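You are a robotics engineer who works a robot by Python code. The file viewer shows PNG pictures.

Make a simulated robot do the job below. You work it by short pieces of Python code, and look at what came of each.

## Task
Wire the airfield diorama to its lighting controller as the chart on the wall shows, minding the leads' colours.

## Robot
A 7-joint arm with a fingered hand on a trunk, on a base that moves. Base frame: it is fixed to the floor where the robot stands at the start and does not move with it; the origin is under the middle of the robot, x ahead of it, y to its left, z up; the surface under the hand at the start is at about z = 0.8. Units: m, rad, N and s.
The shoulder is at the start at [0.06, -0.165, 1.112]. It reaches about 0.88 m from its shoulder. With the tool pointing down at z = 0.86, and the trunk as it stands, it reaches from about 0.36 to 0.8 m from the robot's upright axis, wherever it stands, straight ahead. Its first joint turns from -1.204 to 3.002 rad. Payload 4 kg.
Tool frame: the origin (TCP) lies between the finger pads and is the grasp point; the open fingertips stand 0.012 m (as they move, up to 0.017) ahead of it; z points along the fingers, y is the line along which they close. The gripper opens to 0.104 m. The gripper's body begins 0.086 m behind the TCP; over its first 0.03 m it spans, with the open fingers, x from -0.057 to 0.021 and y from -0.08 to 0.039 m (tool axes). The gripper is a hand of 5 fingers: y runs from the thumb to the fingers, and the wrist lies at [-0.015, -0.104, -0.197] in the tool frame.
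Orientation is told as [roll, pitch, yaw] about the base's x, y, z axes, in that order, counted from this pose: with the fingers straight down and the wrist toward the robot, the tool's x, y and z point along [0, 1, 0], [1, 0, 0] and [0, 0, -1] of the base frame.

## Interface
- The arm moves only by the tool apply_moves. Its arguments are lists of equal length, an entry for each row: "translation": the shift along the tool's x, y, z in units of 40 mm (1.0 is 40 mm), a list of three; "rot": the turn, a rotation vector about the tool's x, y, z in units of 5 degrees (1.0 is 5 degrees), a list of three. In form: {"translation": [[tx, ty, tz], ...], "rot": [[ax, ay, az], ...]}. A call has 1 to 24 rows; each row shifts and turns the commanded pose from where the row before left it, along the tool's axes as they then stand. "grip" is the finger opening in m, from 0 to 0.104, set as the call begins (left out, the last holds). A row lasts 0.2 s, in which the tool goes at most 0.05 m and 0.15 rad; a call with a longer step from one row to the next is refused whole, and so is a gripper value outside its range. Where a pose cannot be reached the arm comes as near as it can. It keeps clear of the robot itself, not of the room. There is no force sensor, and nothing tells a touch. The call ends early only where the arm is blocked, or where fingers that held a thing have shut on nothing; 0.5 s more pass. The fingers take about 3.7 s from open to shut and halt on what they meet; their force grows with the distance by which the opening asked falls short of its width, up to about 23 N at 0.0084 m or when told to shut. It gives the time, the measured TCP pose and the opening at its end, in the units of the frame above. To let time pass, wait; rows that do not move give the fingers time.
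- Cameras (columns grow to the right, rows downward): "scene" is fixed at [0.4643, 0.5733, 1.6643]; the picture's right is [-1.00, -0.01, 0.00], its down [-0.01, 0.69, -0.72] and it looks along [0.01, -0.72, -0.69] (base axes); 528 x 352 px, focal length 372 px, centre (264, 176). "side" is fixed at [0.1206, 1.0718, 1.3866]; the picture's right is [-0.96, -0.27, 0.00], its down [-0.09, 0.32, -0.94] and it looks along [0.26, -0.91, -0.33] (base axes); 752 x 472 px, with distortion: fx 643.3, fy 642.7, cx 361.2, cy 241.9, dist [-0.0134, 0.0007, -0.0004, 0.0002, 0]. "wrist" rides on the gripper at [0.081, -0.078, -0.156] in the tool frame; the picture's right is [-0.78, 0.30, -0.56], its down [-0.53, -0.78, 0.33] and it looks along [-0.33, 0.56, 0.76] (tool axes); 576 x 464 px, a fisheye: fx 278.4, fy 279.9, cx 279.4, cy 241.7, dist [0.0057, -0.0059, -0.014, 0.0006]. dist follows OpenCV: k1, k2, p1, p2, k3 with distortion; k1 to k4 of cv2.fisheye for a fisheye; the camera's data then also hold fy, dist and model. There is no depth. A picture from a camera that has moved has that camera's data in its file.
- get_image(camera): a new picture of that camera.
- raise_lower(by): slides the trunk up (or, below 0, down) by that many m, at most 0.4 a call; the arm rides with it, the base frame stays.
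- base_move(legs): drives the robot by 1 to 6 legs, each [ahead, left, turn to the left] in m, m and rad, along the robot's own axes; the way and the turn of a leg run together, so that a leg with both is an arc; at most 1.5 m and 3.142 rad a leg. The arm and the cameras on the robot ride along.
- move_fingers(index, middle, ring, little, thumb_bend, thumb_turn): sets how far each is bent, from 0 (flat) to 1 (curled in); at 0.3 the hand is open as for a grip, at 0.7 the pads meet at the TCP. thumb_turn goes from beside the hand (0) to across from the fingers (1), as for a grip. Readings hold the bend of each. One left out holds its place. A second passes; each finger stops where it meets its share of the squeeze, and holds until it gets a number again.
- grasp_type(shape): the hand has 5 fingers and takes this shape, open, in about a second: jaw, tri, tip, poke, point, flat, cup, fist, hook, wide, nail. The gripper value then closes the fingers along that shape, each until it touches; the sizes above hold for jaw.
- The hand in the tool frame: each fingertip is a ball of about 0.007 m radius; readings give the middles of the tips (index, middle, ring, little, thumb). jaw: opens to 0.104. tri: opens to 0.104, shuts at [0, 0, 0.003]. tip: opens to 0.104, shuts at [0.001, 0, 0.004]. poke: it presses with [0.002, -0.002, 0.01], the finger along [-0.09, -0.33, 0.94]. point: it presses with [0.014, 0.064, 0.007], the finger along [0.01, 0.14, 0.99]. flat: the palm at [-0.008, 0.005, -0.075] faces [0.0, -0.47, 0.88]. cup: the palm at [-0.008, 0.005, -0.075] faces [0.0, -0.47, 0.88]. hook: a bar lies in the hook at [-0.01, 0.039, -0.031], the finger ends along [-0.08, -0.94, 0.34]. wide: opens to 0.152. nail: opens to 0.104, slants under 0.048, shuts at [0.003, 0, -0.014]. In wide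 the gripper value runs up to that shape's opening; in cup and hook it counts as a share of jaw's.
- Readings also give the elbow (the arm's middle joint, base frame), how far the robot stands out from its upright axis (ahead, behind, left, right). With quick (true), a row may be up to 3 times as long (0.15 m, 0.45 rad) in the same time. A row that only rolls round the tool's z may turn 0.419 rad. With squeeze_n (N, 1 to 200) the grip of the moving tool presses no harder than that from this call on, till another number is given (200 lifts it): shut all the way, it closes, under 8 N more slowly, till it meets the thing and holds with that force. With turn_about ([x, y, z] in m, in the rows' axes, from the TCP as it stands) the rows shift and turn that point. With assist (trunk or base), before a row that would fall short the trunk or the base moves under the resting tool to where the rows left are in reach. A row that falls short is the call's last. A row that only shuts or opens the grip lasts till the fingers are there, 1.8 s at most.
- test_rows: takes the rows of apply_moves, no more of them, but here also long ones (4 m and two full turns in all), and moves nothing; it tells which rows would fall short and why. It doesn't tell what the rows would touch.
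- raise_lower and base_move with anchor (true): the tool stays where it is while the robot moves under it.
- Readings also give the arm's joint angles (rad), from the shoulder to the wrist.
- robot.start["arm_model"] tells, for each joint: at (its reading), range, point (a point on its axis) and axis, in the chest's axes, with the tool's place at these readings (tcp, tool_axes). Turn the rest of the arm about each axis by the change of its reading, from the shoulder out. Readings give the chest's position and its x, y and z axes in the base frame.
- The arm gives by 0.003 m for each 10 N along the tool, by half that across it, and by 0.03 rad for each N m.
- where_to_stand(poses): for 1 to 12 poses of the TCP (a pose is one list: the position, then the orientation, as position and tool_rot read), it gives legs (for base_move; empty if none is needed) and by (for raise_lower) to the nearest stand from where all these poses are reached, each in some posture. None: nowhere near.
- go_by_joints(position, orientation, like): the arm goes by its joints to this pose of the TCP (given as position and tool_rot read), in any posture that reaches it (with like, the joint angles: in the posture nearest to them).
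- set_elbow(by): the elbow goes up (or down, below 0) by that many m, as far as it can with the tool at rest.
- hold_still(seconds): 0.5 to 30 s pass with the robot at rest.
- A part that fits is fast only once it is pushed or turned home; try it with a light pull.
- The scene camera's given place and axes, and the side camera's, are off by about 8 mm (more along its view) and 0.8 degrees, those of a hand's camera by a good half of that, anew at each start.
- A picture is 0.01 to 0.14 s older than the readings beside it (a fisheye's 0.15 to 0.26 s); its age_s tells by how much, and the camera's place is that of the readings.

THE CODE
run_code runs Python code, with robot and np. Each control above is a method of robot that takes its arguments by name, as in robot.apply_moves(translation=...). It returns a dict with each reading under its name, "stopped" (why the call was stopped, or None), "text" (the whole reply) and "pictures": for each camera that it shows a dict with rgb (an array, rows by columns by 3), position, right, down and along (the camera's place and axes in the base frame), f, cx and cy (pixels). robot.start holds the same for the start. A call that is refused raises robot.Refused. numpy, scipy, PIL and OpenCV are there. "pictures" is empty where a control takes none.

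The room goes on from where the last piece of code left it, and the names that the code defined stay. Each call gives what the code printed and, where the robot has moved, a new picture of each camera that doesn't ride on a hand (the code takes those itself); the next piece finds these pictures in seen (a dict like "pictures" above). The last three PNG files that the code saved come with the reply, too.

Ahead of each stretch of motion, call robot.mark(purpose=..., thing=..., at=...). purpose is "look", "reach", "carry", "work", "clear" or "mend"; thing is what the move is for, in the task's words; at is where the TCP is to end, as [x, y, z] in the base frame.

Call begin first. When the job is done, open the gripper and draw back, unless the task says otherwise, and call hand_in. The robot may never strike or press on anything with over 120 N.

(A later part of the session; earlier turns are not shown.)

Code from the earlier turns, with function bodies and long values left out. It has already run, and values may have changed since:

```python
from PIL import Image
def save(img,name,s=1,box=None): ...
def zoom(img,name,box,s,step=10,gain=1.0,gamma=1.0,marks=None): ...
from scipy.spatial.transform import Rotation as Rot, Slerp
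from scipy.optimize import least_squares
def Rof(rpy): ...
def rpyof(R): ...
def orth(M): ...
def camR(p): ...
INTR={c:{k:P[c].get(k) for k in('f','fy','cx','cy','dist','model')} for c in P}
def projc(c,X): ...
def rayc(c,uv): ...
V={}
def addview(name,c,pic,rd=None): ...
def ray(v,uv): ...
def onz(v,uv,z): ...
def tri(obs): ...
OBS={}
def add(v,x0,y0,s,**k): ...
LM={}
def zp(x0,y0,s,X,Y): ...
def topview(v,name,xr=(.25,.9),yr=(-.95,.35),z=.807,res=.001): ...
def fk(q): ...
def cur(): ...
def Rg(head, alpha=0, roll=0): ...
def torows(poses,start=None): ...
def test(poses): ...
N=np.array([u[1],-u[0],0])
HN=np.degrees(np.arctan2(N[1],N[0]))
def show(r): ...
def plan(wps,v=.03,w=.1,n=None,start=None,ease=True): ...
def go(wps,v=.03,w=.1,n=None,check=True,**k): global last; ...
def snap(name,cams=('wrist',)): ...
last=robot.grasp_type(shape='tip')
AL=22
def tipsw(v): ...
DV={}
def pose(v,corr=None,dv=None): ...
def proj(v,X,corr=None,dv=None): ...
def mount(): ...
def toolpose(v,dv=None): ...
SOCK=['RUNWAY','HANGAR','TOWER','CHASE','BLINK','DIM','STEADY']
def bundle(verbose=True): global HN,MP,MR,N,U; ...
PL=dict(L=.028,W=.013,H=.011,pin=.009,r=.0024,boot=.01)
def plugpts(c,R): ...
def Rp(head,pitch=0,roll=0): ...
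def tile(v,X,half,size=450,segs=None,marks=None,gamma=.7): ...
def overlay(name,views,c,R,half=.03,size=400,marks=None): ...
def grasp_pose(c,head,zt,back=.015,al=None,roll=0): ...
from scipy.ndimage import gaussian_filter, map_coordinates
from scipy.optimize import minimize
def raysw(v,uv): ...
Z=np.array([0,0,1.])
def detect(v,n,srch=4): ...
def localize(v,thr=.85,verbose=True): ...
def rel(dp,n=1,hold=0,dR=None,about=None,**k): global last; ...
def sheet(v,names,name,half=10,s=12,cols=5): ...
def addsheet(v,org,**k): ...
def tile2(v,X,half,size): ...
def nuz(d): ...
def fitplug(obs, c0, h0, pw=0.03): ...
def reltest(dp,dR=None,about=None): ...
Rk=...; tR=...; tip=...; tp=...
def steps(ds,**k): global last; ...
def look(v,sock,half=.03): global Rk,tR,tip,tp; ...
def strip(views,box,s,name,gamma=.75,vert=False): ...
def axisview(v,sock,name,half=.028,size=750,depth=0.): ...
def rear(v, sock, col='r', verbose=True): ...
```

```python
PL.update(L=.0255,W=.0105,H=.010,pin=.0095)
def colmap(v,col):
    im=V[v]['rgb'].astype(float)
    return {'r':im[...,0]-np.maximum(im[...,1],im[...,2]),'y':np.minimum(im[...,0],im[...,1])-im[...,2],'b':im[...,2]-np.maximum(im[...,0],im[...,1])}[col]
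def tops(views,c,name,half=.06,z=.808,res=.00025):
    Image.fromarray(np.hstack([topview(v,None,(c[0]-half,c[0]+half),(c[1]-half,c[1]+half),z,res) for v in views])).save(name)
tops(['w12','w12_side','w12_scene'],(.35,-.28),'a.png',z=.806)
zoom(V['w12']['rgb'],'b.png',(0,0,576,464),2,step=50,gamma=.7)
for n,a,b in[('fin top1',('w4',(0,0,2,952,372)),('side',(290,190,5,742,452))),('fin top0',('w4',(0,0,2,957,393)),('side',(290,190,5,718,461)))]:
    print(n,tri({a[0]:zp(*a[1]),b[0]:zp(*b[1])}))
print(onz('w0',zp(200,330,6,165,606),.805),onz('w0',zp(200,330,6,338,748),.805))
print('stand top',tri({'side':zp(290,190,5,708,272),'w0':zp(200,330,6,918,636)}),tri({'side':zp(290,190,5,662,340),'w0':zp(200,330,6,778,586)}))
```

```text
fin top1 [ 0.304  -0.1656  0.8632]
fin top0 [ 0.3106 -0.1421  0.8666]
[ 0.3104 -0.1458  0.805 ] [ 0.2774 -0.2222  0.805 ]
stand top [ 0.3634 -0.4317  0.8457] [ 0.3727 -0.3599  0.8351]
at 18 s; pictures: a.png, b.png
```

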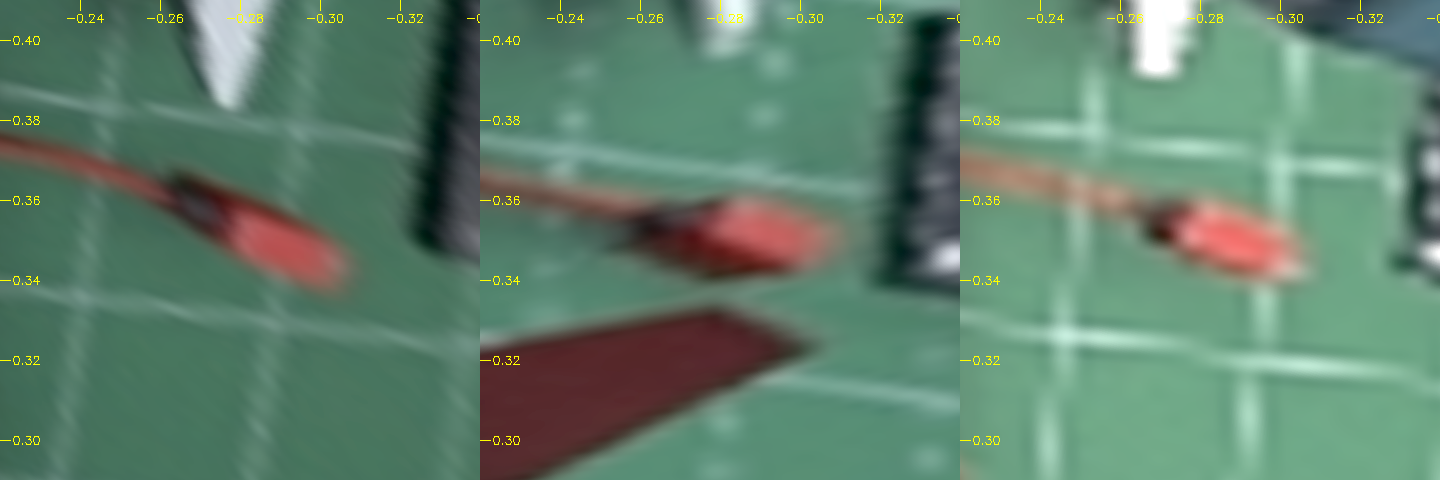

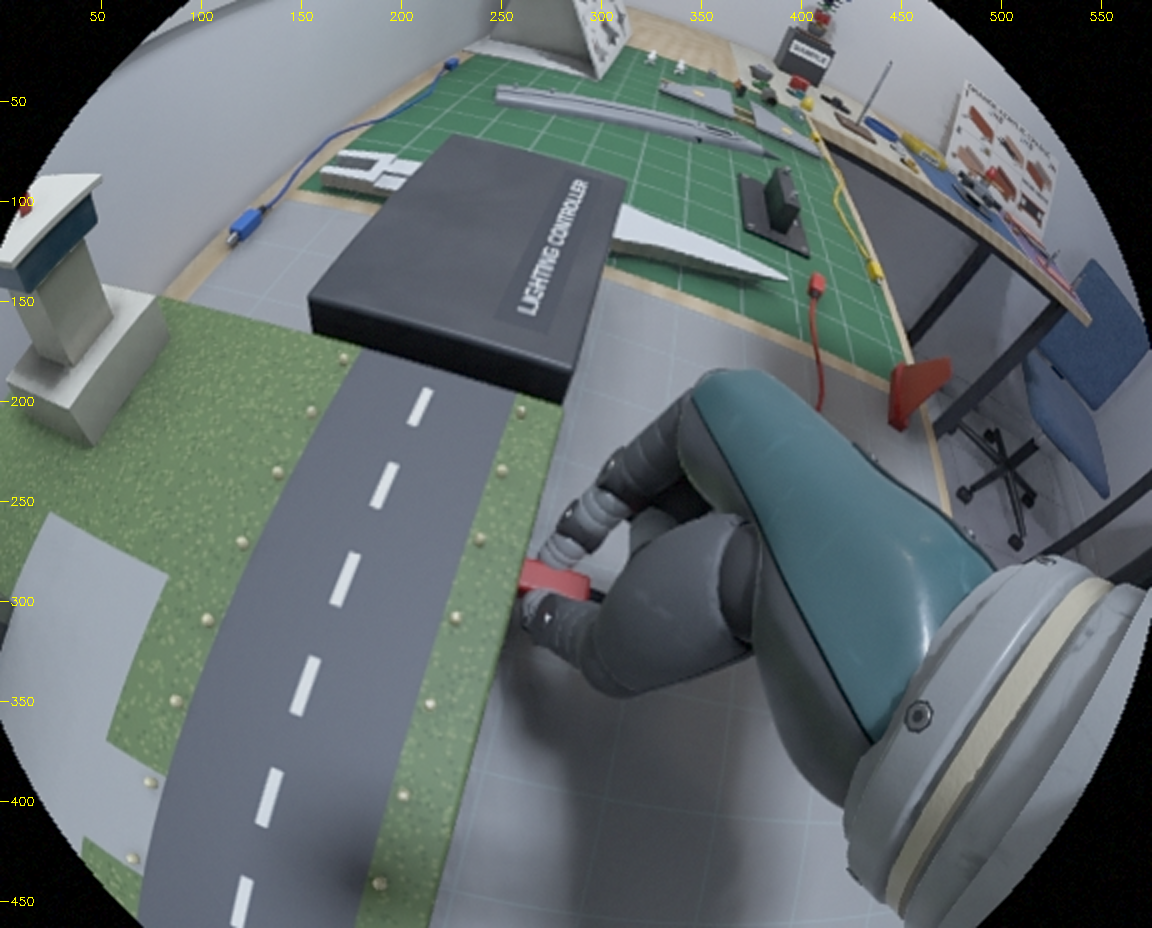

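```python
CMD=[tp-N*.0008+Z*.0004,tR]
def send(ps,pre=0,post=0,check=True,**k):
    global last,CMD
    T,W=torows(ps,tuple(CMD));T=[[0,0,0]]*pre+T+[[0,0,0]]*post;W=[[0,0,0]]*pre+W+[[0,0,0]]*post
    if check:
        tx=robot.test_rows(translation=T,rot=W)['text']
        if not tx.startswith('every row'): raise RuntimeError('NOT MOVED '+tx)
    last=robot.apply_moves(translation=T,rot=W,**k);show(last)
    if ps: CMD=[np.array(ps[-1][0]),ps[-1][1]]
    p,R=cur();print(' rows',len(T),'meas-cmd NUZ',nuz(p-CMD[0]),'deg',np.degrees(Rot.from_matrix(R@CMD[1].T).as_rotvec()).round(2))
    if last['stopped']: print(last['text']);raise RuntimeError('stopped')
def go(wps,v=.03,w=.1,n=None,ease=True,**k): send(plan(wps,v,w,n,tuple(CMD),ease),**k)
def steps(ds,**k): send([(CMD[0]+d,CMD[1]) for d in np.cumsum(np.array(ds,float),0)],check=False,**k)
def sync(v=None,a=.6):
    # in free air: pull the tracked command toward what is measured
    global CMD
    p,R=toolpose(v) if v else cur()
    CMD=[CMD[0]+a*(p-CMD[0]),Rot.from_rotvec(a*Rot.from_matrix(R@CMD[1].T).as_rotvec()).as_matrix()@CMD[1]]
hB=-107;cB=np.array([.351,-.283,.8055])+Rp(hB)[:,0]*.013
gp=grasp_pose(cB,hB,.8085)
up=CMD[0]-N*.015+Z*.035
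test([(up,CMD[1]),([.46,-.12,.915],Rg(-60,AL)),(gp[0]+Z*.06,gp[1]),(gp[0],gp[1])])
robot.mark(purpose='clear',thing='red plug in TOWER',at=up.tolist())
go([(up,CMD[1])],v=.015,pre=1,grip=.027)
snap('w13');localize('w13');rear('w13','TOWER')
robot.mark(purpose='reach',thing='red lead, second plug',at=gp[0].tolist())
go([([.46,-.12,.915],Rg(-60,AL)),(gp[0]+Z*.06+[.004,.012,0],Rg(hB+4,AL)),(gp[0]+Z*.025,gp[1])],v=.03,w=.125)
snap('w14',('wrist','scene','side'));localize('w14')
overlay('a.png',['w14','w14_side','w14_scene'],cB,Rp(hB),half=.035,size=500)
zoom(V['w14']['rgb'],'b.png',(0,0,576,464),2,step=50,gamma=.7)
```

```text
every row is in reach
fingertips at the last pose, as now bent (base frame): [[0.342, -0.279, 0.81], [0.362, -0.251, 0.865], [0.37, -0.235, 0.864], [0.374, -0.223, 0.865], [0.362, -0.283, 0.812]]
t 20.4 pos [0.546, 0.026, 0.8864] rot [0.381, 0.003, -1.795] grip 0.027 stopped None
 q [1.798, -0.021, -2.002, 1.426, -1.585, 1.848, 0.141] elbow [0.3913, -0.1393, 1.1792] chest [0.0037, -0.001, 1.1104]
 bend [0.58, 0.93, 0.95, 0.96, 0.59, 1.0] tips [[-0.0002, 0.0212, 0.0037], [-0.0084, -0.0044, -0.0479], [-0.0243, -0.0076, -0.0551], [-0.0363, -0.0078, -0.0613], [0.0001, -0.022, 0.0036]]
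 rows 5 meas-cmd NUZ [0.69 0.5  1.85] deg [-0.02 -0.06  0.08]
w13 [('d3', np.float64(1.0)), ('d4', np.float64(0.99)), ('d5', np.float64(1.0)), ('d6', np.float64(1.0)), ('d7', np.float64(0.99)), ('d8', np.float64(1.0))] 
 dv [ 0.2912 -0.629  -0.4628 -1.3051  0.6302 -1.0607] res px [-0.  -0.2 -0.  -0.2  0.   0.   0.   0.   0.   0.1 -0.   0.2] 
 tool [0.546  0.0255 0.8837] read [0.546  0.026  0.8864]
w13 rear edge mm [26.4 26.4 26.2 42.  41.4]
t 24.3 pos [0.3529, -0.2793, 0.8379] rot [0.384, 0.0, 2.844] grip 0.027 stopped None
 q [1.864, 0.918, -2.25, 1.848, -1.066, 1.696, 1.203] elbow [0.2742, -0.4256, 1.1642] chest [0.0033, -0.0038, 1.1098]
 bend [0.58, 0.93, 0.95, 0.96, 0.59, 1.0] tips [[-0.0002, 0.0212, 0.0037], [-0.0084, -0.0044, -0.0479], [-0.0243, -0.0076, -0.0551], [-0.0363, -0.0078, -0.0613], [0.0001, -0.022, 0.0036]]
 rows 17 meas-cmd NUZ [1.32 0.38 0.69] deg [-0.    0.   -0.05]
w14 [] 
 dv [ 0.5713  0.1457  0.3063  0.1017 -0.1932  0.07  ] res px [] 
 tool [ 0.3523 -0.2794  0.8376] read [ 0.3529 -0.2793  0.8379]
at 24 s; pictures: scene, side, a.png, b.png
```

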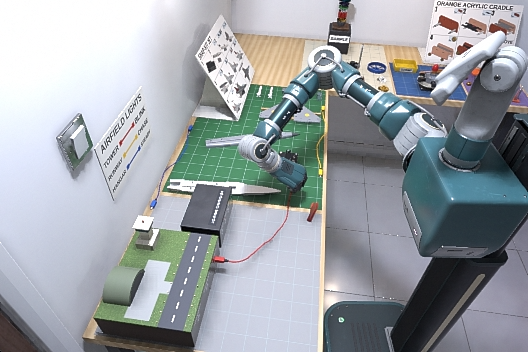

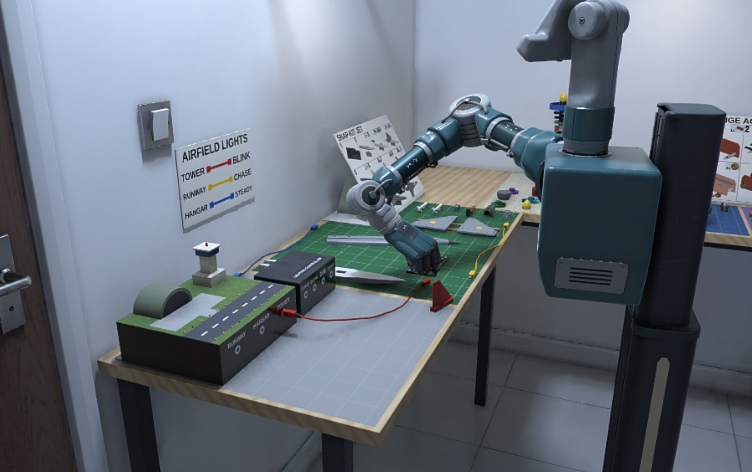

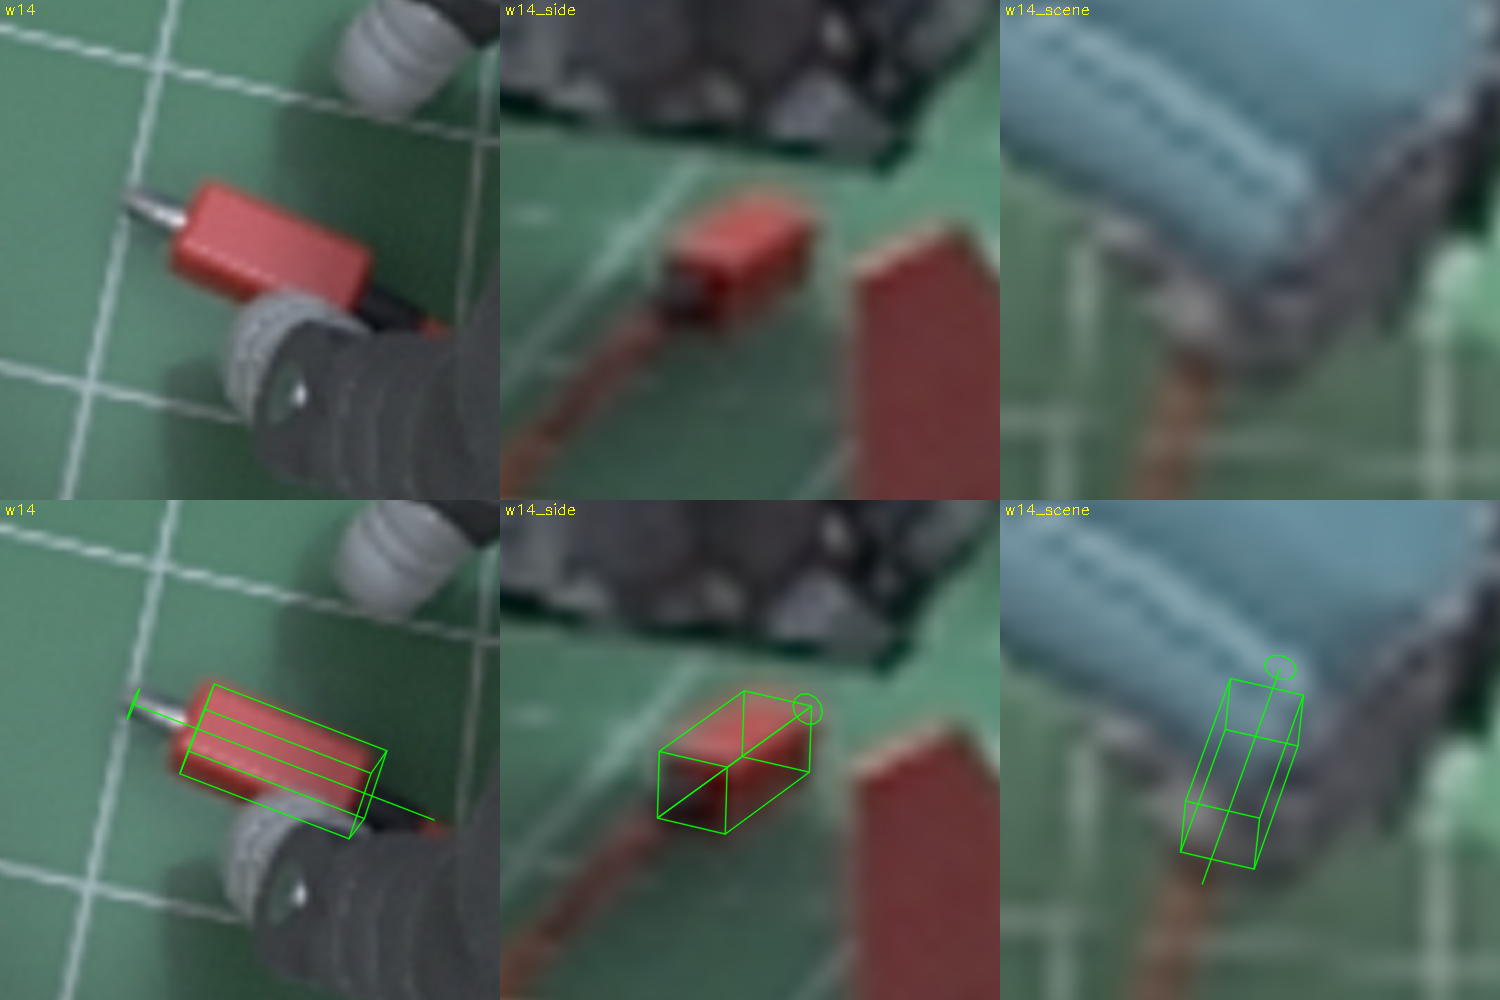

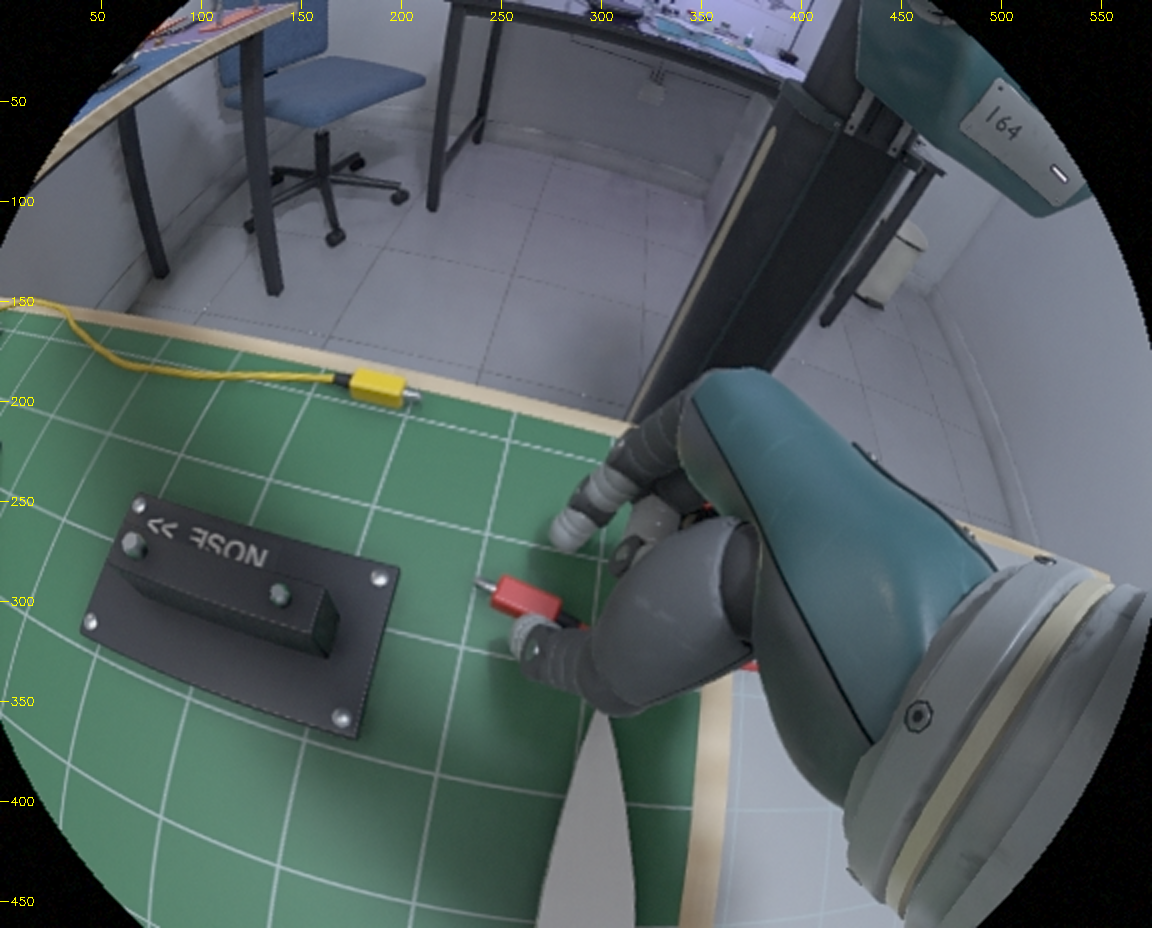

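```python
def untile(v,X,half,size,xy):
    c=proj(v,X)[0];p,_=pose(v);h=half/np.linalg.norm(X-p)*INTR[V[v]['c']]['f'];s=size/(2*h)
    return c+(np.array(xy)%size-size/2)/s
def lying(v,c,R,half,size,tipxy,bootxy,z=.8058):
    X=c-R[:,0]*.008;a=onz(v,untile(v,X,half,size,tipxy),z);b=onz(v,untile(v,X,half,size,bootxy),z)
    d=(a-b)/np.linalg.norm(a-b);h=np.degrees(np.arctan2(d[1],d[0]));print('len',np.linalg.norm(a-b),'head',h,'front',a-d*PL['pin']);return a-d*PL['pin'],h
cB,hB=lying('w14',cB,Rp(hB),.035,500,(124,197),(420,327))
sync('w14')
PINCH=np.array([0,-.0015,.004])
gp=grasp_pose(cB,hB,.8082,back=.0145);print(gp[0])
go([gp],v=.01,n=4)
send([],pre=1,grip=0.0,squeeze_n=15,check=False)
snap('w15',('wrist','scene','side'));localize('w15')
overlay('a.png',['w15','w15_side'],cB,Rp(hB),half=.035,size=500,marks=tipsw('w15')[[0,4]])
```

```text
len 0.04492203842129174 head -109.79475376446632 front [ 0.3469 -0.2969  0.8058]
[ 0.3509 -0.2813  0.8119]
t 25.5 pos [0.3502, -0.2812, 0.812] rot [0.382, 0.001, 2.798] grip 0.027 stopped None
 q [1.808, 0.92, -2.257, 1.817, -1.084, 1.644, 1.208] elbow [0.2753, -0.4243, 1.1533] chest [0.0033, -0.0037, 1.1099]
 bend [0.58, 0.93, 0.95, 0.96, 0.59, 1.0] tips [[-0.0002, 0.0212, 0.0037], [-0.0084, -0.0044, -0.0479], [-0.0243, -0.0076, -0.0551], [-0.0363, -0.0078, -0.0613], [0.0001, -0.022, 0.0036]]
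 rows 4 meas-cmd NUZ [-0.72  0.03  0.09] deg [ 0.09 -0.09  0.11]
t 27.2 pos [0.3501, -0.281, 0.8118] rot [0.38, 0.001, 2.798] grip 0.0077 stopped None
 q [1.808, 0.92, -2.257, 1.819, -1.084, 1.642, 1.208] elbow [0.2753, -0.4243, 1.1533] chest [0.0032, -0.0036, 1.1099]
 bend [0.67, 0.96, 0.98, 0.99, 0.66, 1.0] tips [[0.0012, 0.0102, 0.0044], [-0.0076, -0.0043, -0.0517], [-0.0254, -0.0074, -0.06], [-0.0365, -0.0078, -0.0665], [0.0003, -0.0136, 0.0029]]
 rows 1 meas-cmd NUZ [-0.85  0.22 -0.11] deg [ 0.19 -0.13  0.11]
w15 [] 
 dv [-0.0741 -0.3971  0.0427 -0.1215 -0.3292 -0.2471] res px [] 
 tool [ 0.3502 -0.2806  0.8118] read [ 0.3501 -0.281   0.8118]
at 27 s; pictures: scene, side, a.png
```

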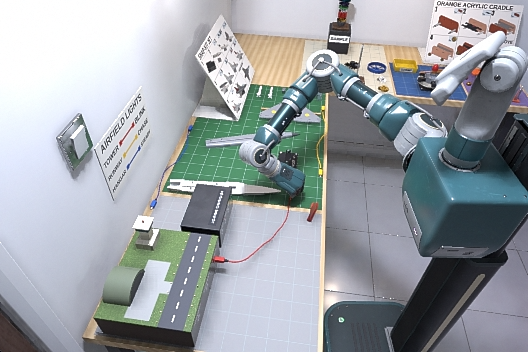

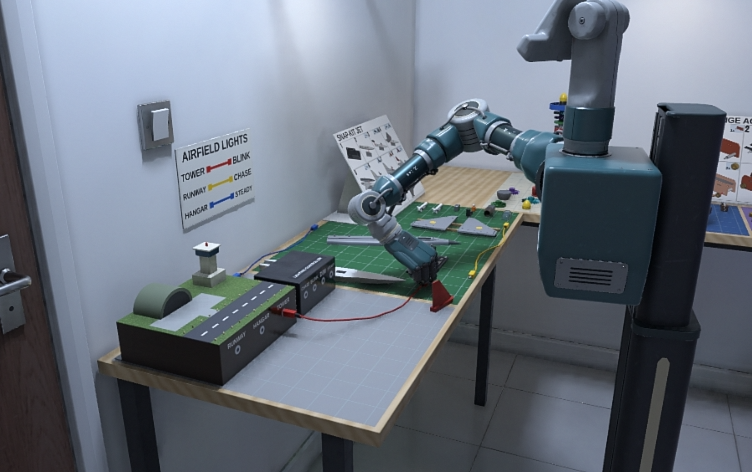

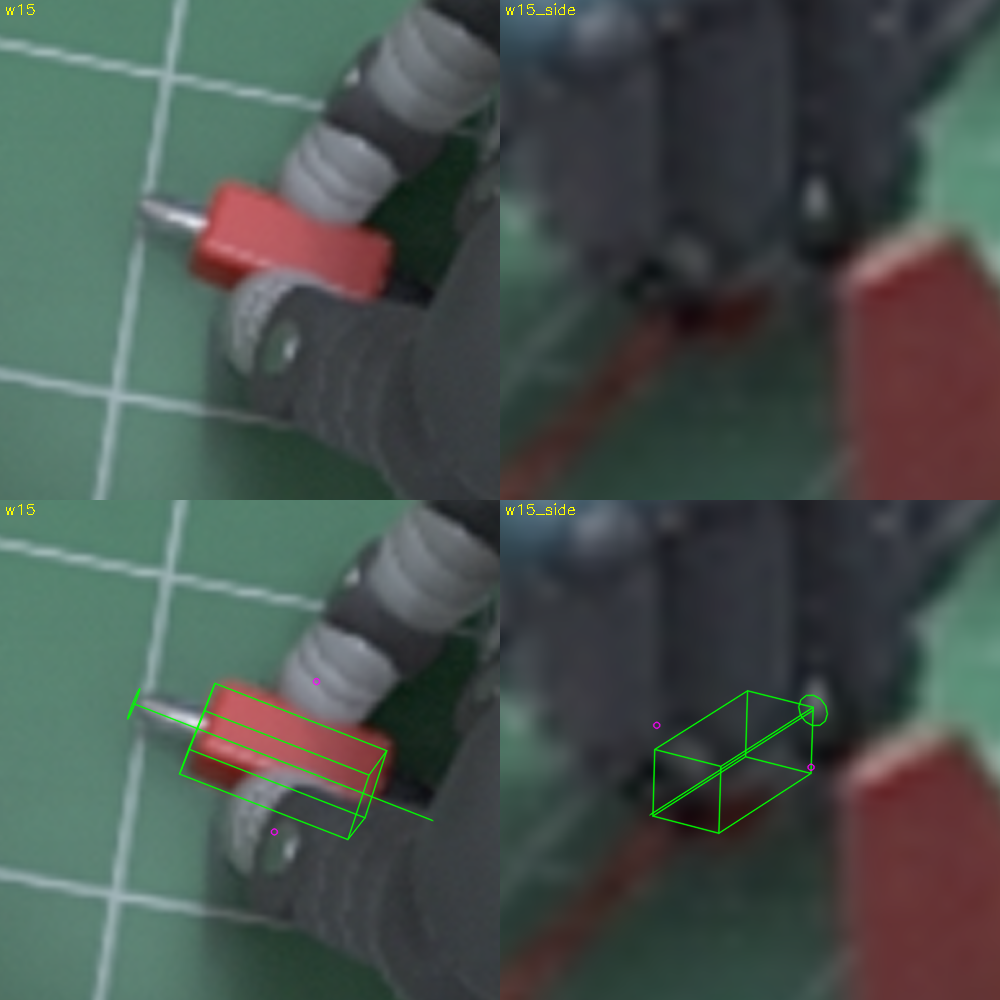

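```python
tipT=np.array([.0193,-.0025,.0148]);RkT=Rg(0,AL).T@Rp(4.5)
def prepose(sock,gap=.011):
    R=Rp(HN)@RkT.T;return LM[sock]-N*gap-R@tipT,R
robot.mark(purpose='carry',thing='red lead, second plug, to BLINK',at=prepose('BLINK',-.009)[0].tolist())
go([(CMD[0]+[.004,.004,.035],Rg(hB+5,AL)),([.445,-.205,.875],Rg(-58,AL)),prepose('BLINK',.035),prepose('BLINK')],v=.02,w=.11)
look('w16','BLINK',half=.035)
zoom(V['w16']['rgb'],'b.png',(0,0,576,464),2,step=50,gamma=.7)
```

```text
t 32.2 pos [0.5217, -0.1041, 0.8513] rot [0.386, 0.0, -1.783] grip 0.0094 stopped None
 q [1.841, 0.3, -2.15, 1.796, -1.703, 1.719, 0.208] elbow [0.3788, -0.2487, 1.1881] chest [0.0021, -0.0014, 1.1115]
 bend [0.68, 1.0, 1.0, 1.0, 0.66, 1.0] tips [[0.0012, 0.0102, 0.0044], [-0.0084, -0.0025, -0.0595], [-0.0244, -0.0042, -0.0662], [-0.0373, -0.0046, -0.0712], [0.0009, -0.0137, 0.0029]]
 rows 22 meas-cmd NUZ [-1.42 -0.55  1.31] deg [-0.02 -0.11 -0.21]
w16 [('d7', np.float64(1.0)), ('d8', np.float64(1.0))] 
 dv [ 1.4054 -0.2177  0.828  -1.1363 -0.3768 -1.1069] res px [ 0.1 -0.2 -0.1  0.2] 
 tool [ 0.5215 -0.1038  0.8503] read [ 0.5217 -0.1041  0.8513]
tip if rigid [-12.67  -0.4    0.29] axis [999.99  -3.45   1.19]
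at 32 s; pictures: scene, side, a.png, b.png
```

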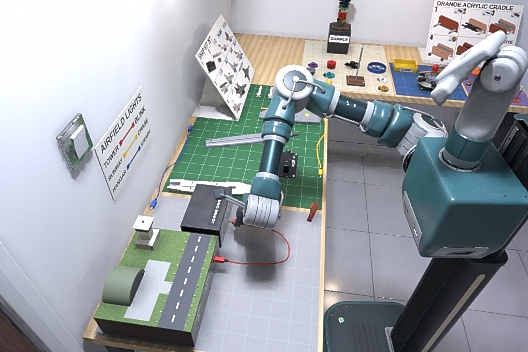

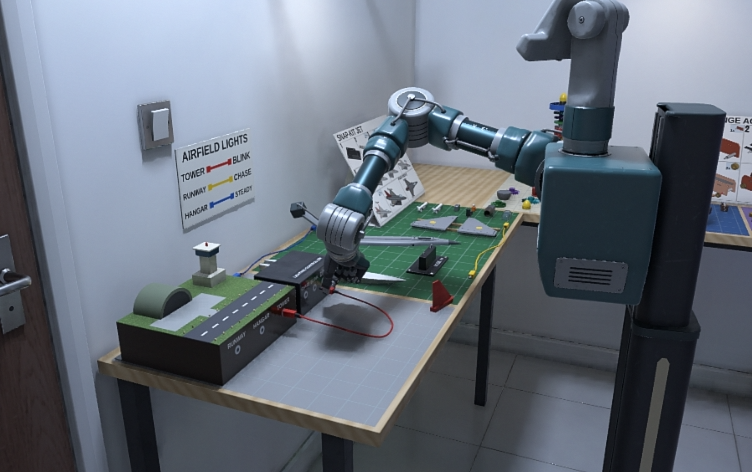

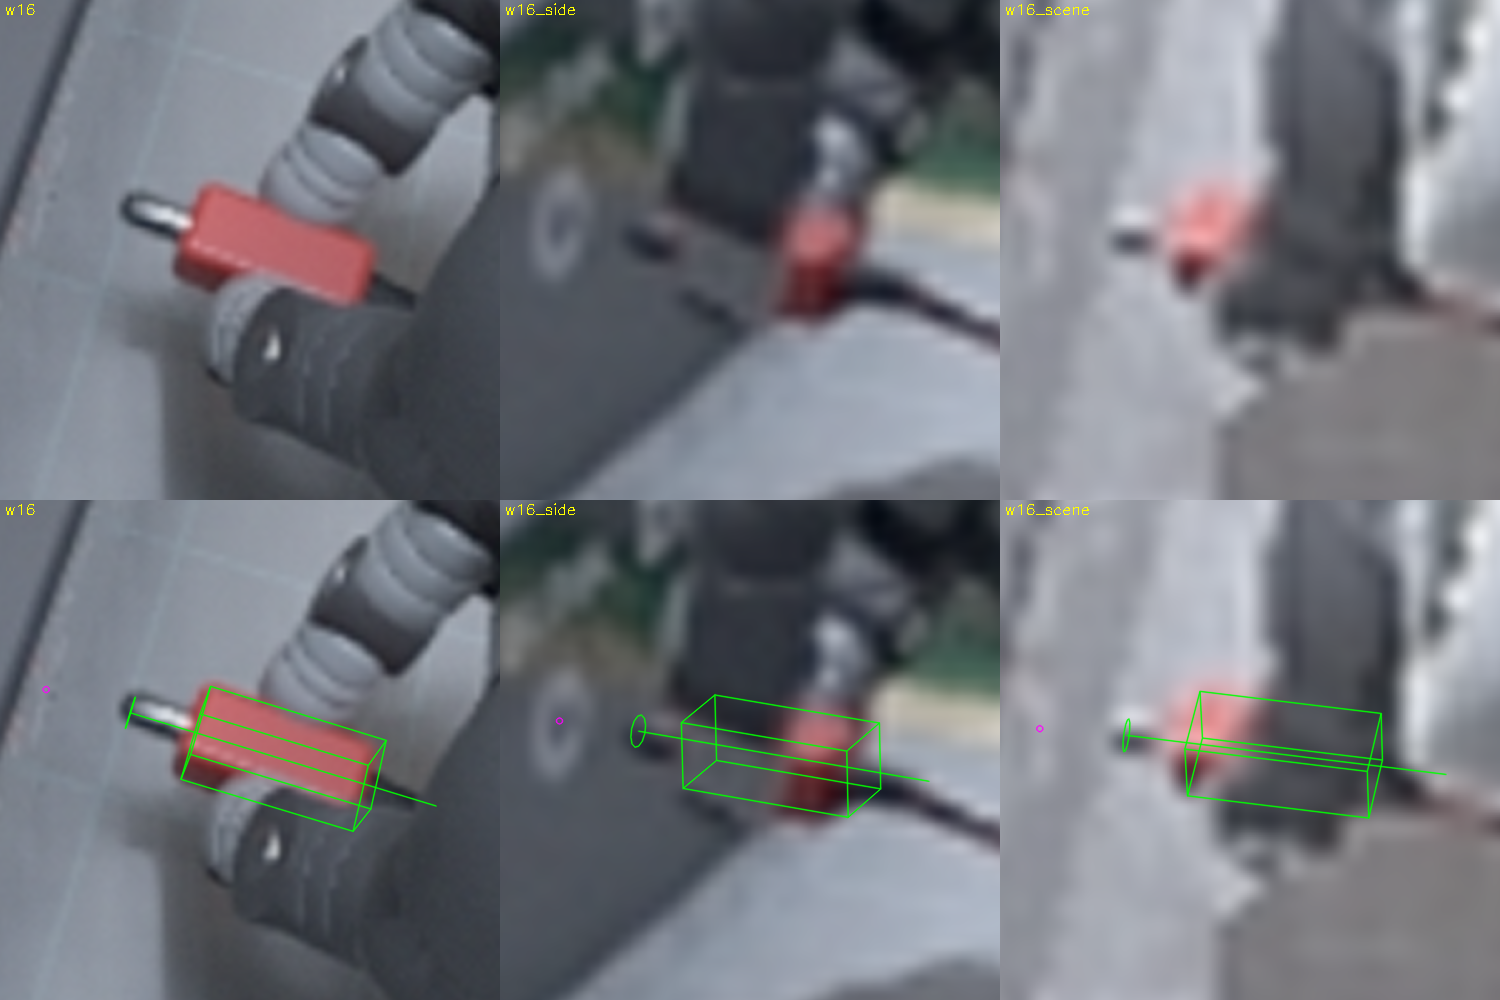

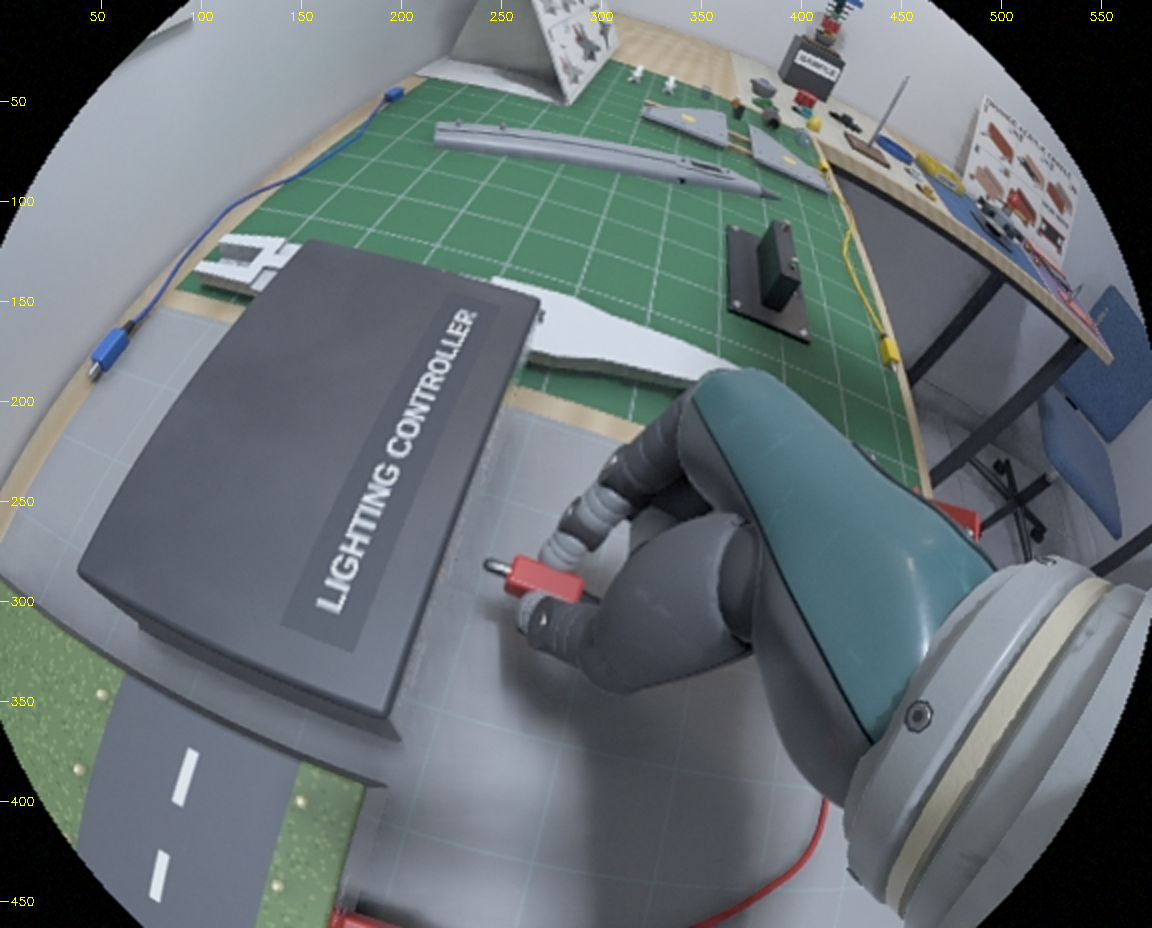

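```python
PATCH={}
def detectp(v,n,srch=4):
    ref,X,hs=PATCH[n];p,R=pose(v);dist=np.linalg.norm(X-p)
    if (p-X)[2]/dist<.3 or (X-p)@R[:,2]/dist<.5: return None
    g=np.arange(-hs,hs+1e-6,.0004);a,b=np.meshgrid(g,g);Q=X+a.reshape(-1,1)*N+b.reshape(-1,1)*U
    uv0=proj(ref,Q);uv=proj(v,Q);H,Wd=V[v]['rgb'].shape[:2]
    if uv.min()<4 or uv[:,0].max()>Wd-5 or uv[:,1].max()>H-5: return None
    sm=lambda t:gaussian_filter(t.reshape(a.shape),1.5).ravel()
    t=sm(map_coordinates(V[ref]['rgb'].astype(float).mean(2),[uv0[:,1],uv0[:,0]],order=1));t-=t.mean();t/=np.linalg.norm(t)
    G=V[v]['rgb'].astype(float).mean(2)
    def f(s):
        q=sm(map_coordinates(G,[uv[:,1]+s[1],uv[:,0]+s[0]],order=1));q-=q.mean();return -(q@t)/(np.linalg.norm(q)+1e-9)
    s0=min([(i,j) for i in range(-srch,srch+1) for j in range(-srch,srch+1)],key=f)
    r=minimize(f,s0,method='Nelder-Mead',options=dict(xatol=.02,initial_simplex=np.array(s0)+np.array([[0,0],[.5,0],[0,.5]])))
    return proj(v,X)[0]+r.x,-r.fun
for i,xy in enumerate([(334,596),(362,528),(392,458),(425,385),(462,322)]):
    X=onz('w16',zp(0,0,2,*xy),.8782);PATCH['T%d'%i]=('w16',X,.01);LM['T%d'%i]=X;OBS['T%d'%i]={}
def patches(v,thr=.88):
    out=[]
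    for n in PATCH:
        r=detectp(v,n)
        if r is not None and r[1]>thr: OBS[n][v]=r[0];out.append((n,round(float(r[1]),2)))
    return out
for v in['w0','w1','w2','w4','w13','w16']: print(v,patches(v))
add('w14',0,0,2,S1=(341,718),S2=(379,578),S3=(139,505))
add('w16',0,0,2,S1=(736,304),S2=(803,332),emb=(688,118))
for n in OBS:
    for v in['w3','w6','w7','w8','w9','w10','w11','w12']: OBS[n].pop(v,None)
bundle(False)
def localize(v,thr=.85,verbose=True):
    got=[n for n,_ in patches(v)]
    for n in SOCK+['d%d'%i for i in range(1,9)]:
        if n in USED: continue
        r=detect(v,n)
        if r is not None and r[1]>(.88 if n in SOCK else .96): OBS[n][v]=r[0];got.append(n)
    ns=[n for n in OBS if v in OBS[n] and n in LM];sv=np.r_[[.0008]*3,[.0015]*3]
    def f(e):
        dv={v:e};p,R=toolpose(v,dv)
        r=[e/sv,np.r_[p-V[v]['tp'],Rot.from_matrix(R@V[v]['tR'].T).as_rotvec()]/sv]
        if ns: r.append(((proj(v,np.array([LM[n] for n in ns]),None,dv)-np.array([OBS[n][v] for n in ns]))/.25).ravel())
        return np.concatenate(r)
    s=least_squares(f,np.zeros(6),loss='soft_l1',f_scale=2,x_scale=.001);DV[v]=s.x
    if verbose: print(v,got,'max res px',abs(s.fun[12:]*.25).max().round(2) if ns else None,'tool',toolpose(v)[0],'read',V[v]['tp'],'tool-cmd',nuz(toolpose(v)[0]-CMD[0]))
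USED={'TOWER'}
def aimview(v,sock,half=.03,size=750):
    X=LM[sock]-N*.028;Image.fromarray(np.hstack([tile(w,X,half,size,gamma=.6) for w in(v,v+'_side')])).save('a.png')
    return lambda w,xy:untile(w,X,half,size,xy)
ut=aimview('w16','BLINK',.035)
```

```text
w0 [('T3', 0.88)]
w1 [('T1', 0.89), ('T3', 0.89), ('T4', 0.9)]
w2 []
w4 [('T0', 0.97), ('T1', 0.95), ('T2', 0.95), ('T3', 0.95), ('T4', 0.96)]
w13 [('T0', 0.96), ('T1', 0.95), ('T2', 0.94), ('T3', 0.95), ('T4', 0.95)]
w16 [('T0', 1.0), ('T1', 1.0), ('T2', 1.0), ('T3', 1.0), ('T4', 1.0)]
RUNWAY [0.5956 0.1821 0.8442] {'side': 0.2, 'w0': 0.2, 'w1': 0.1, 'w2': 0.1}
HANGAR [0.5851 0.1027 0.8442] {'side': 0.1, 'w0': 0.1, 'w1': 0.0, 'w2': 0.0}
TOWER [0.5747 0.0231 0.8441] {'side': 0.1, 'w0': 0.0, 'w1': 0.0, 'w2': 0.1}
CHASE [ 0.5627 -0.0674  0.8441] {'side': 0.1, 'w0': 0.1, 'w1': 0.1, 'w2': 0.1}
BLINK [ 0.5574 -0.1072  0.8441] {'side': 0.1, 'w0': 0.1, 'w1': 0.0, 'w2': 0.1}
DIM [ 0.5521 -0.147   0.8441] {'side': 0.1, 'w0': 0.1, 'w1': 0.1, 'w2': 0.1}
STEADY [ 0.547  -0.1873  0.8441] {'side': 0.1, 'w1': 0.0, 'w2': 0.0}
{'scene': array([ 0.0038,  0.0055, -0.0101,  0.0084,  0.0208, -0.009 ]), 'side': array([-0.0019, -0.001 ,  0.0009, -0.0006,  0.0029,  0.0074]), 'wrist': array([ 0.0014,  0.0023,  0.0001, -0.003 , -0.0068,  0.0067])}
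{'w0': array([-0.092 , -0.4906, -0.1193, -1.2372,  1.6709,  1.5376]), 'w1': array([-0.0767, -0.1949, -0.8272, -0.3865,  0.6211, -0.2812]), 'w2': array([ 0.2574, -0.9831,  0.1405,  0.3017, -1.0394, -0.1339]), 'w4': array([-0.5232,  0.202 ,  0.7255, -2.2104, -1.7348, -0.8674]), 'w5': array([ 1.0717, -0.1934, -0.1318,  0.1816,  0.3407,  0.2125]), 'w13': array([-0.1533, -0.4059, -0.4228, -0.516 ,  0.51  , -0.3803]), 'w14': array([ 0.416 ,  0.2705,  0.0756,  0.0902, -0.1017,  0.2987]), 'w16': array([ 1.11  ,  0.095 ,  0.4461, -1.6554, -0.4003, -0.9602])}
-7.509273976107824 [0.5667 0.5667 0.5667 0.5667 0.5666 0.5666 0.5668] [ 0.2584  0.1783  0.098   0.0067 -0.0334 -0.0736 -0.1142]
tips [('w0', 0, array([-0.5,  0.7])), ('w0', 1, array([-1.4, -1.5])), ('w0', 2, array([-1.1,  0.8])), ('w0', 4, array([ 0.7, -1.5])), ('w1', 0, array([0.5, 0.2])), ('w1', 4, array([-0.5, -0.7])), ('w1_side', 0, array([ 0.7, -0.1])), ('w1_side', 4, array([ 0. , -0.1])), ('w1_scene', 0, array([-0.1,  0.3])), ('w1_scene', 4, array([-0.3,  0.3]))]
at 32 s; pictures: a.png
```

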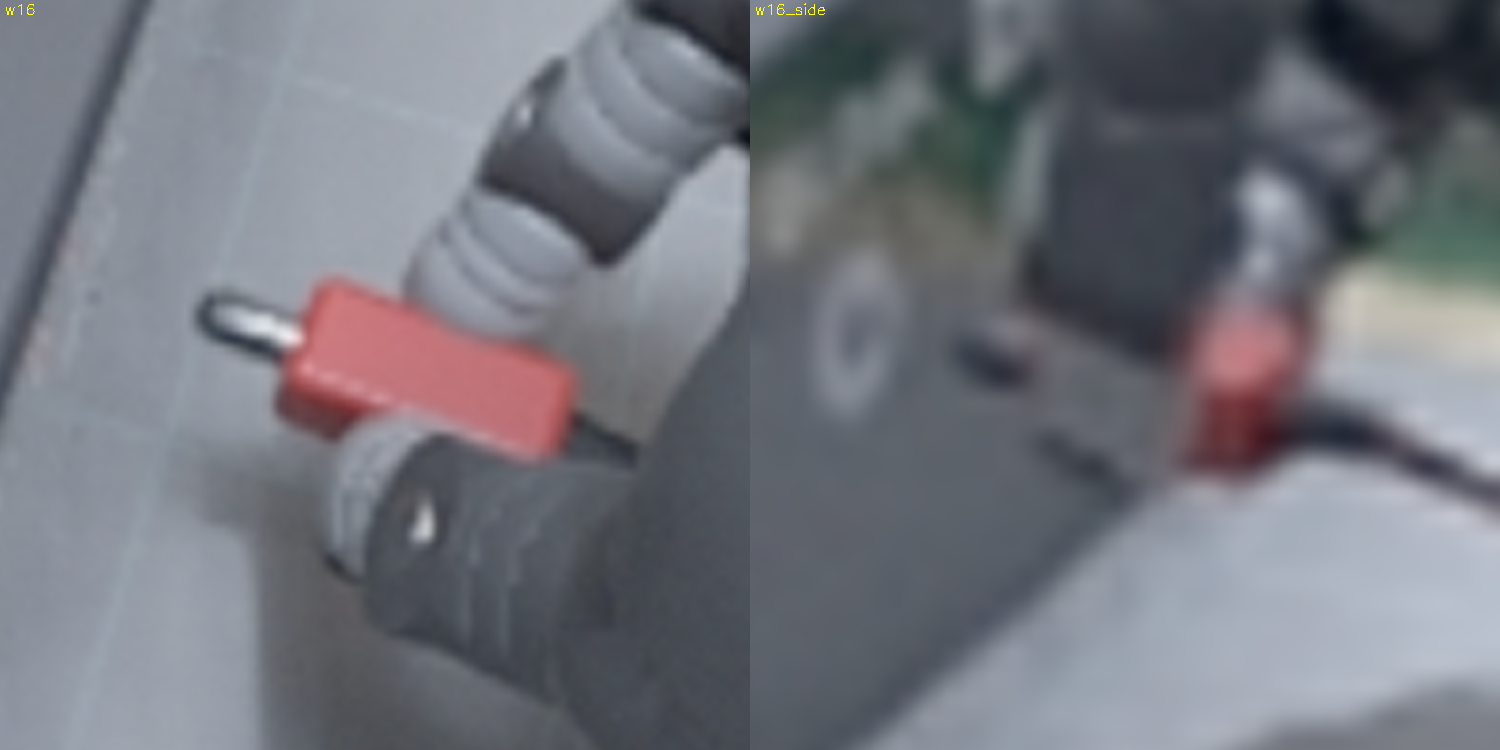

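```python
def aim(v,sock,wtip,wbase,wboot,spin,sboot,extra=()):
    global tipT,RkT,tip,Rk,tp,tR
    ob=[(v,PL['pin'],ut(v,wtip),.4),(v,(.001,),ut(v,wbase),.3),(v,(-.031,),ut(v,wboot),.4)]+list(extra)
    if spin: ob.append((v+'_side',(.005,),ut(v+'_side',spin),.35))
    if sboot: ob.append((v+'_side',(-.032,),ut(v+'_side',sboot),.25))
    c,h,pt=fitplug(ob,LM[sock]-N*.02,HN,pw=.25);Rk=Rp(h,pt);tip=c+Rk[:,0]*PL['pin']
    tp,tR=toolpose(v);tipT=tR.T@(tip-tp);RkT=tR.T@Rk
    print('yaw',h-HN,'pitch',pt,'tip',nuz(tip-LM[sock]),'tipT',tipT,'tips rel',nuz(tp+tR@V[v]['tips'][0]-c),nuz(tp+tR@V[v]['tips'][4]-c))
    overlay('a.png',[v,v+'_side',v+'_scene'],c,Rk,half=.03,size=500,marks=[LM[sock]])
aim('w16','BLINK',(197,309),(288,339),(620,458),(995,355),(1345,428))
```

```text
res [ 0.2 -0.6  0.6 -0.2  0.1 -0.   0.2] sd [0.2797 0.4228 0.8476 1.0226 1.8156]
yaw -2.7177143836250206 pitch 0.6755989152755898 tip [-10.4   -1.64  -0.95] tipT [ 0.021  -0.0014  0.0163] tips rel [-14.24 -10.19   3.72] [-13.15  13.7    5.01]
at 32 s; pictures: a.png
```

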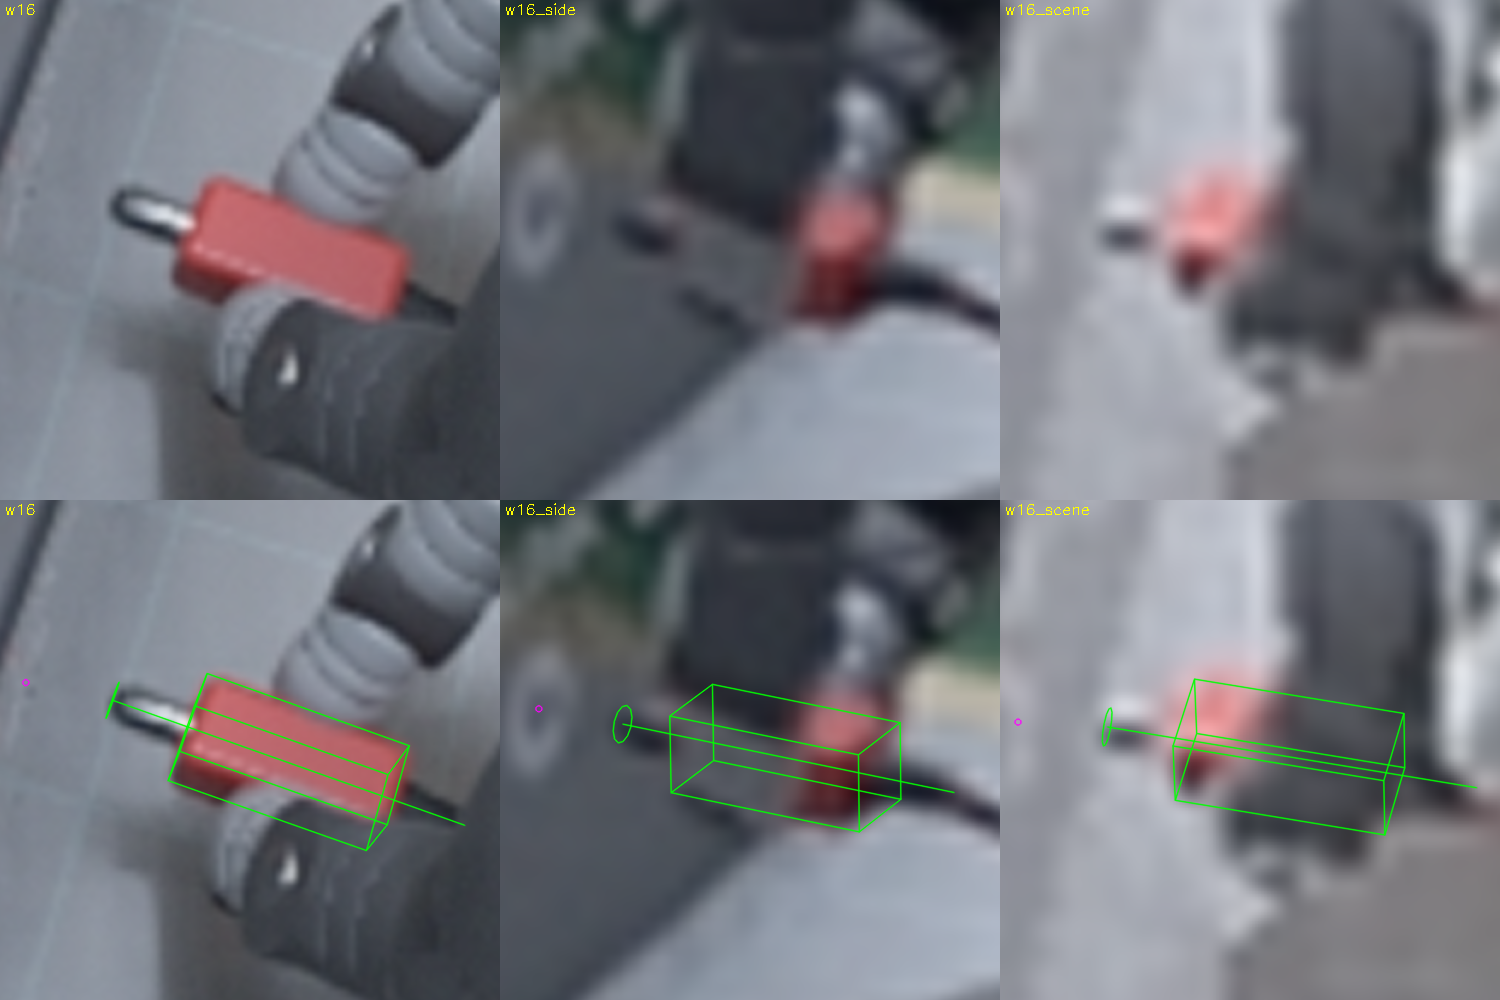

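```python
def enter(sock,v,du=.0003,dz=-.0002,dyaw=0,dpitch=0,depth=.004):
    global CMD,cmdtip
    sync(v,1.0)
    Q=Rot.from_rotvec(Z*np.radians(dyaw)-U*np.radians(dpitch)).as_matrix();R=Q@CMD[1]
    at=lambda s:(LM[sock]+N*s+U*du+Z*dz-R@tipT,R)
    robot.mark(purpose='work',thing='%s plug into %s'%(COL,sock),at=at(.0105)[0].tolist())
    a=at(-.004);mid=((CMD[0]+a[0])/2,Rot.from_rotvec(Rot.from_matrix(Q).as_rotvec()/2).as_matrix()@CMD[1])
    send([mid,a]+[at(s) for s in np.linspace(-.002,depth,4)],grip=0.0,squeeze_n=200)
def cmdnuz(sock): return nuz(CMD[0]+CMD[1]@tipT-LM[sock])
COL='red'
enter('BLINK','w16',dyaw=.7)
look('w17','BLINK');print('cmd',cmdnuz('BLINK'));rear('w16','BLINK');rear('w17','BLINK')
axisview('w17','BLINK','b.png',depth=.007)
```

```text
t 34.0 pos [0.5346, -0.1047, 0.8532] rot [0.382, 0.001, -1.77] grip 0.009 stopped None
 q [1.84, 0.298, -2.152, 1.752, -1.714, 1.709, 0.154] elbow [0.3788, -0.2487, 1.1881] chest [0.0017, -0.0015, 1.1102]
 bend [0.68, 1.0, 1.0, 1.0, 0.66, 1.0] tips [[0.0021, 0.0088, 0.0033], [-0.0084, -0.0025, -0.0595], [-0.0244, -0.0042, -0.0662], [-0.0373, -0.0046, -0.0712], [0.0, -0.0115, 0.0019]]
 rows 6 meas-cmd NUZ [-1.27 -1.15  2.06] deg [0.08 0.18 0.02]
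w17 ['T0', 'T1', 'T2', 'T3', 'T4', 'd8'] max res px 0.3 tool [ 0.5344 -0.1044  0.8517] read [ 0.5346 -0.1047  0.8532] tool-cmd [-1.52 -0.93  0.52]
tip if rigid [ 2.44 -0.62  0.19] axis [999.37 -34.82   6.82]
cmd [ 4.   0.3 -0.2]
w16 rear edge mm [45.9 45.9 45.8 45.7 45.6]
w17 rear edge mm [33. 33. 33. 33. 33.]
at 34 s; pictures: scene, side, a.png, b.png
```

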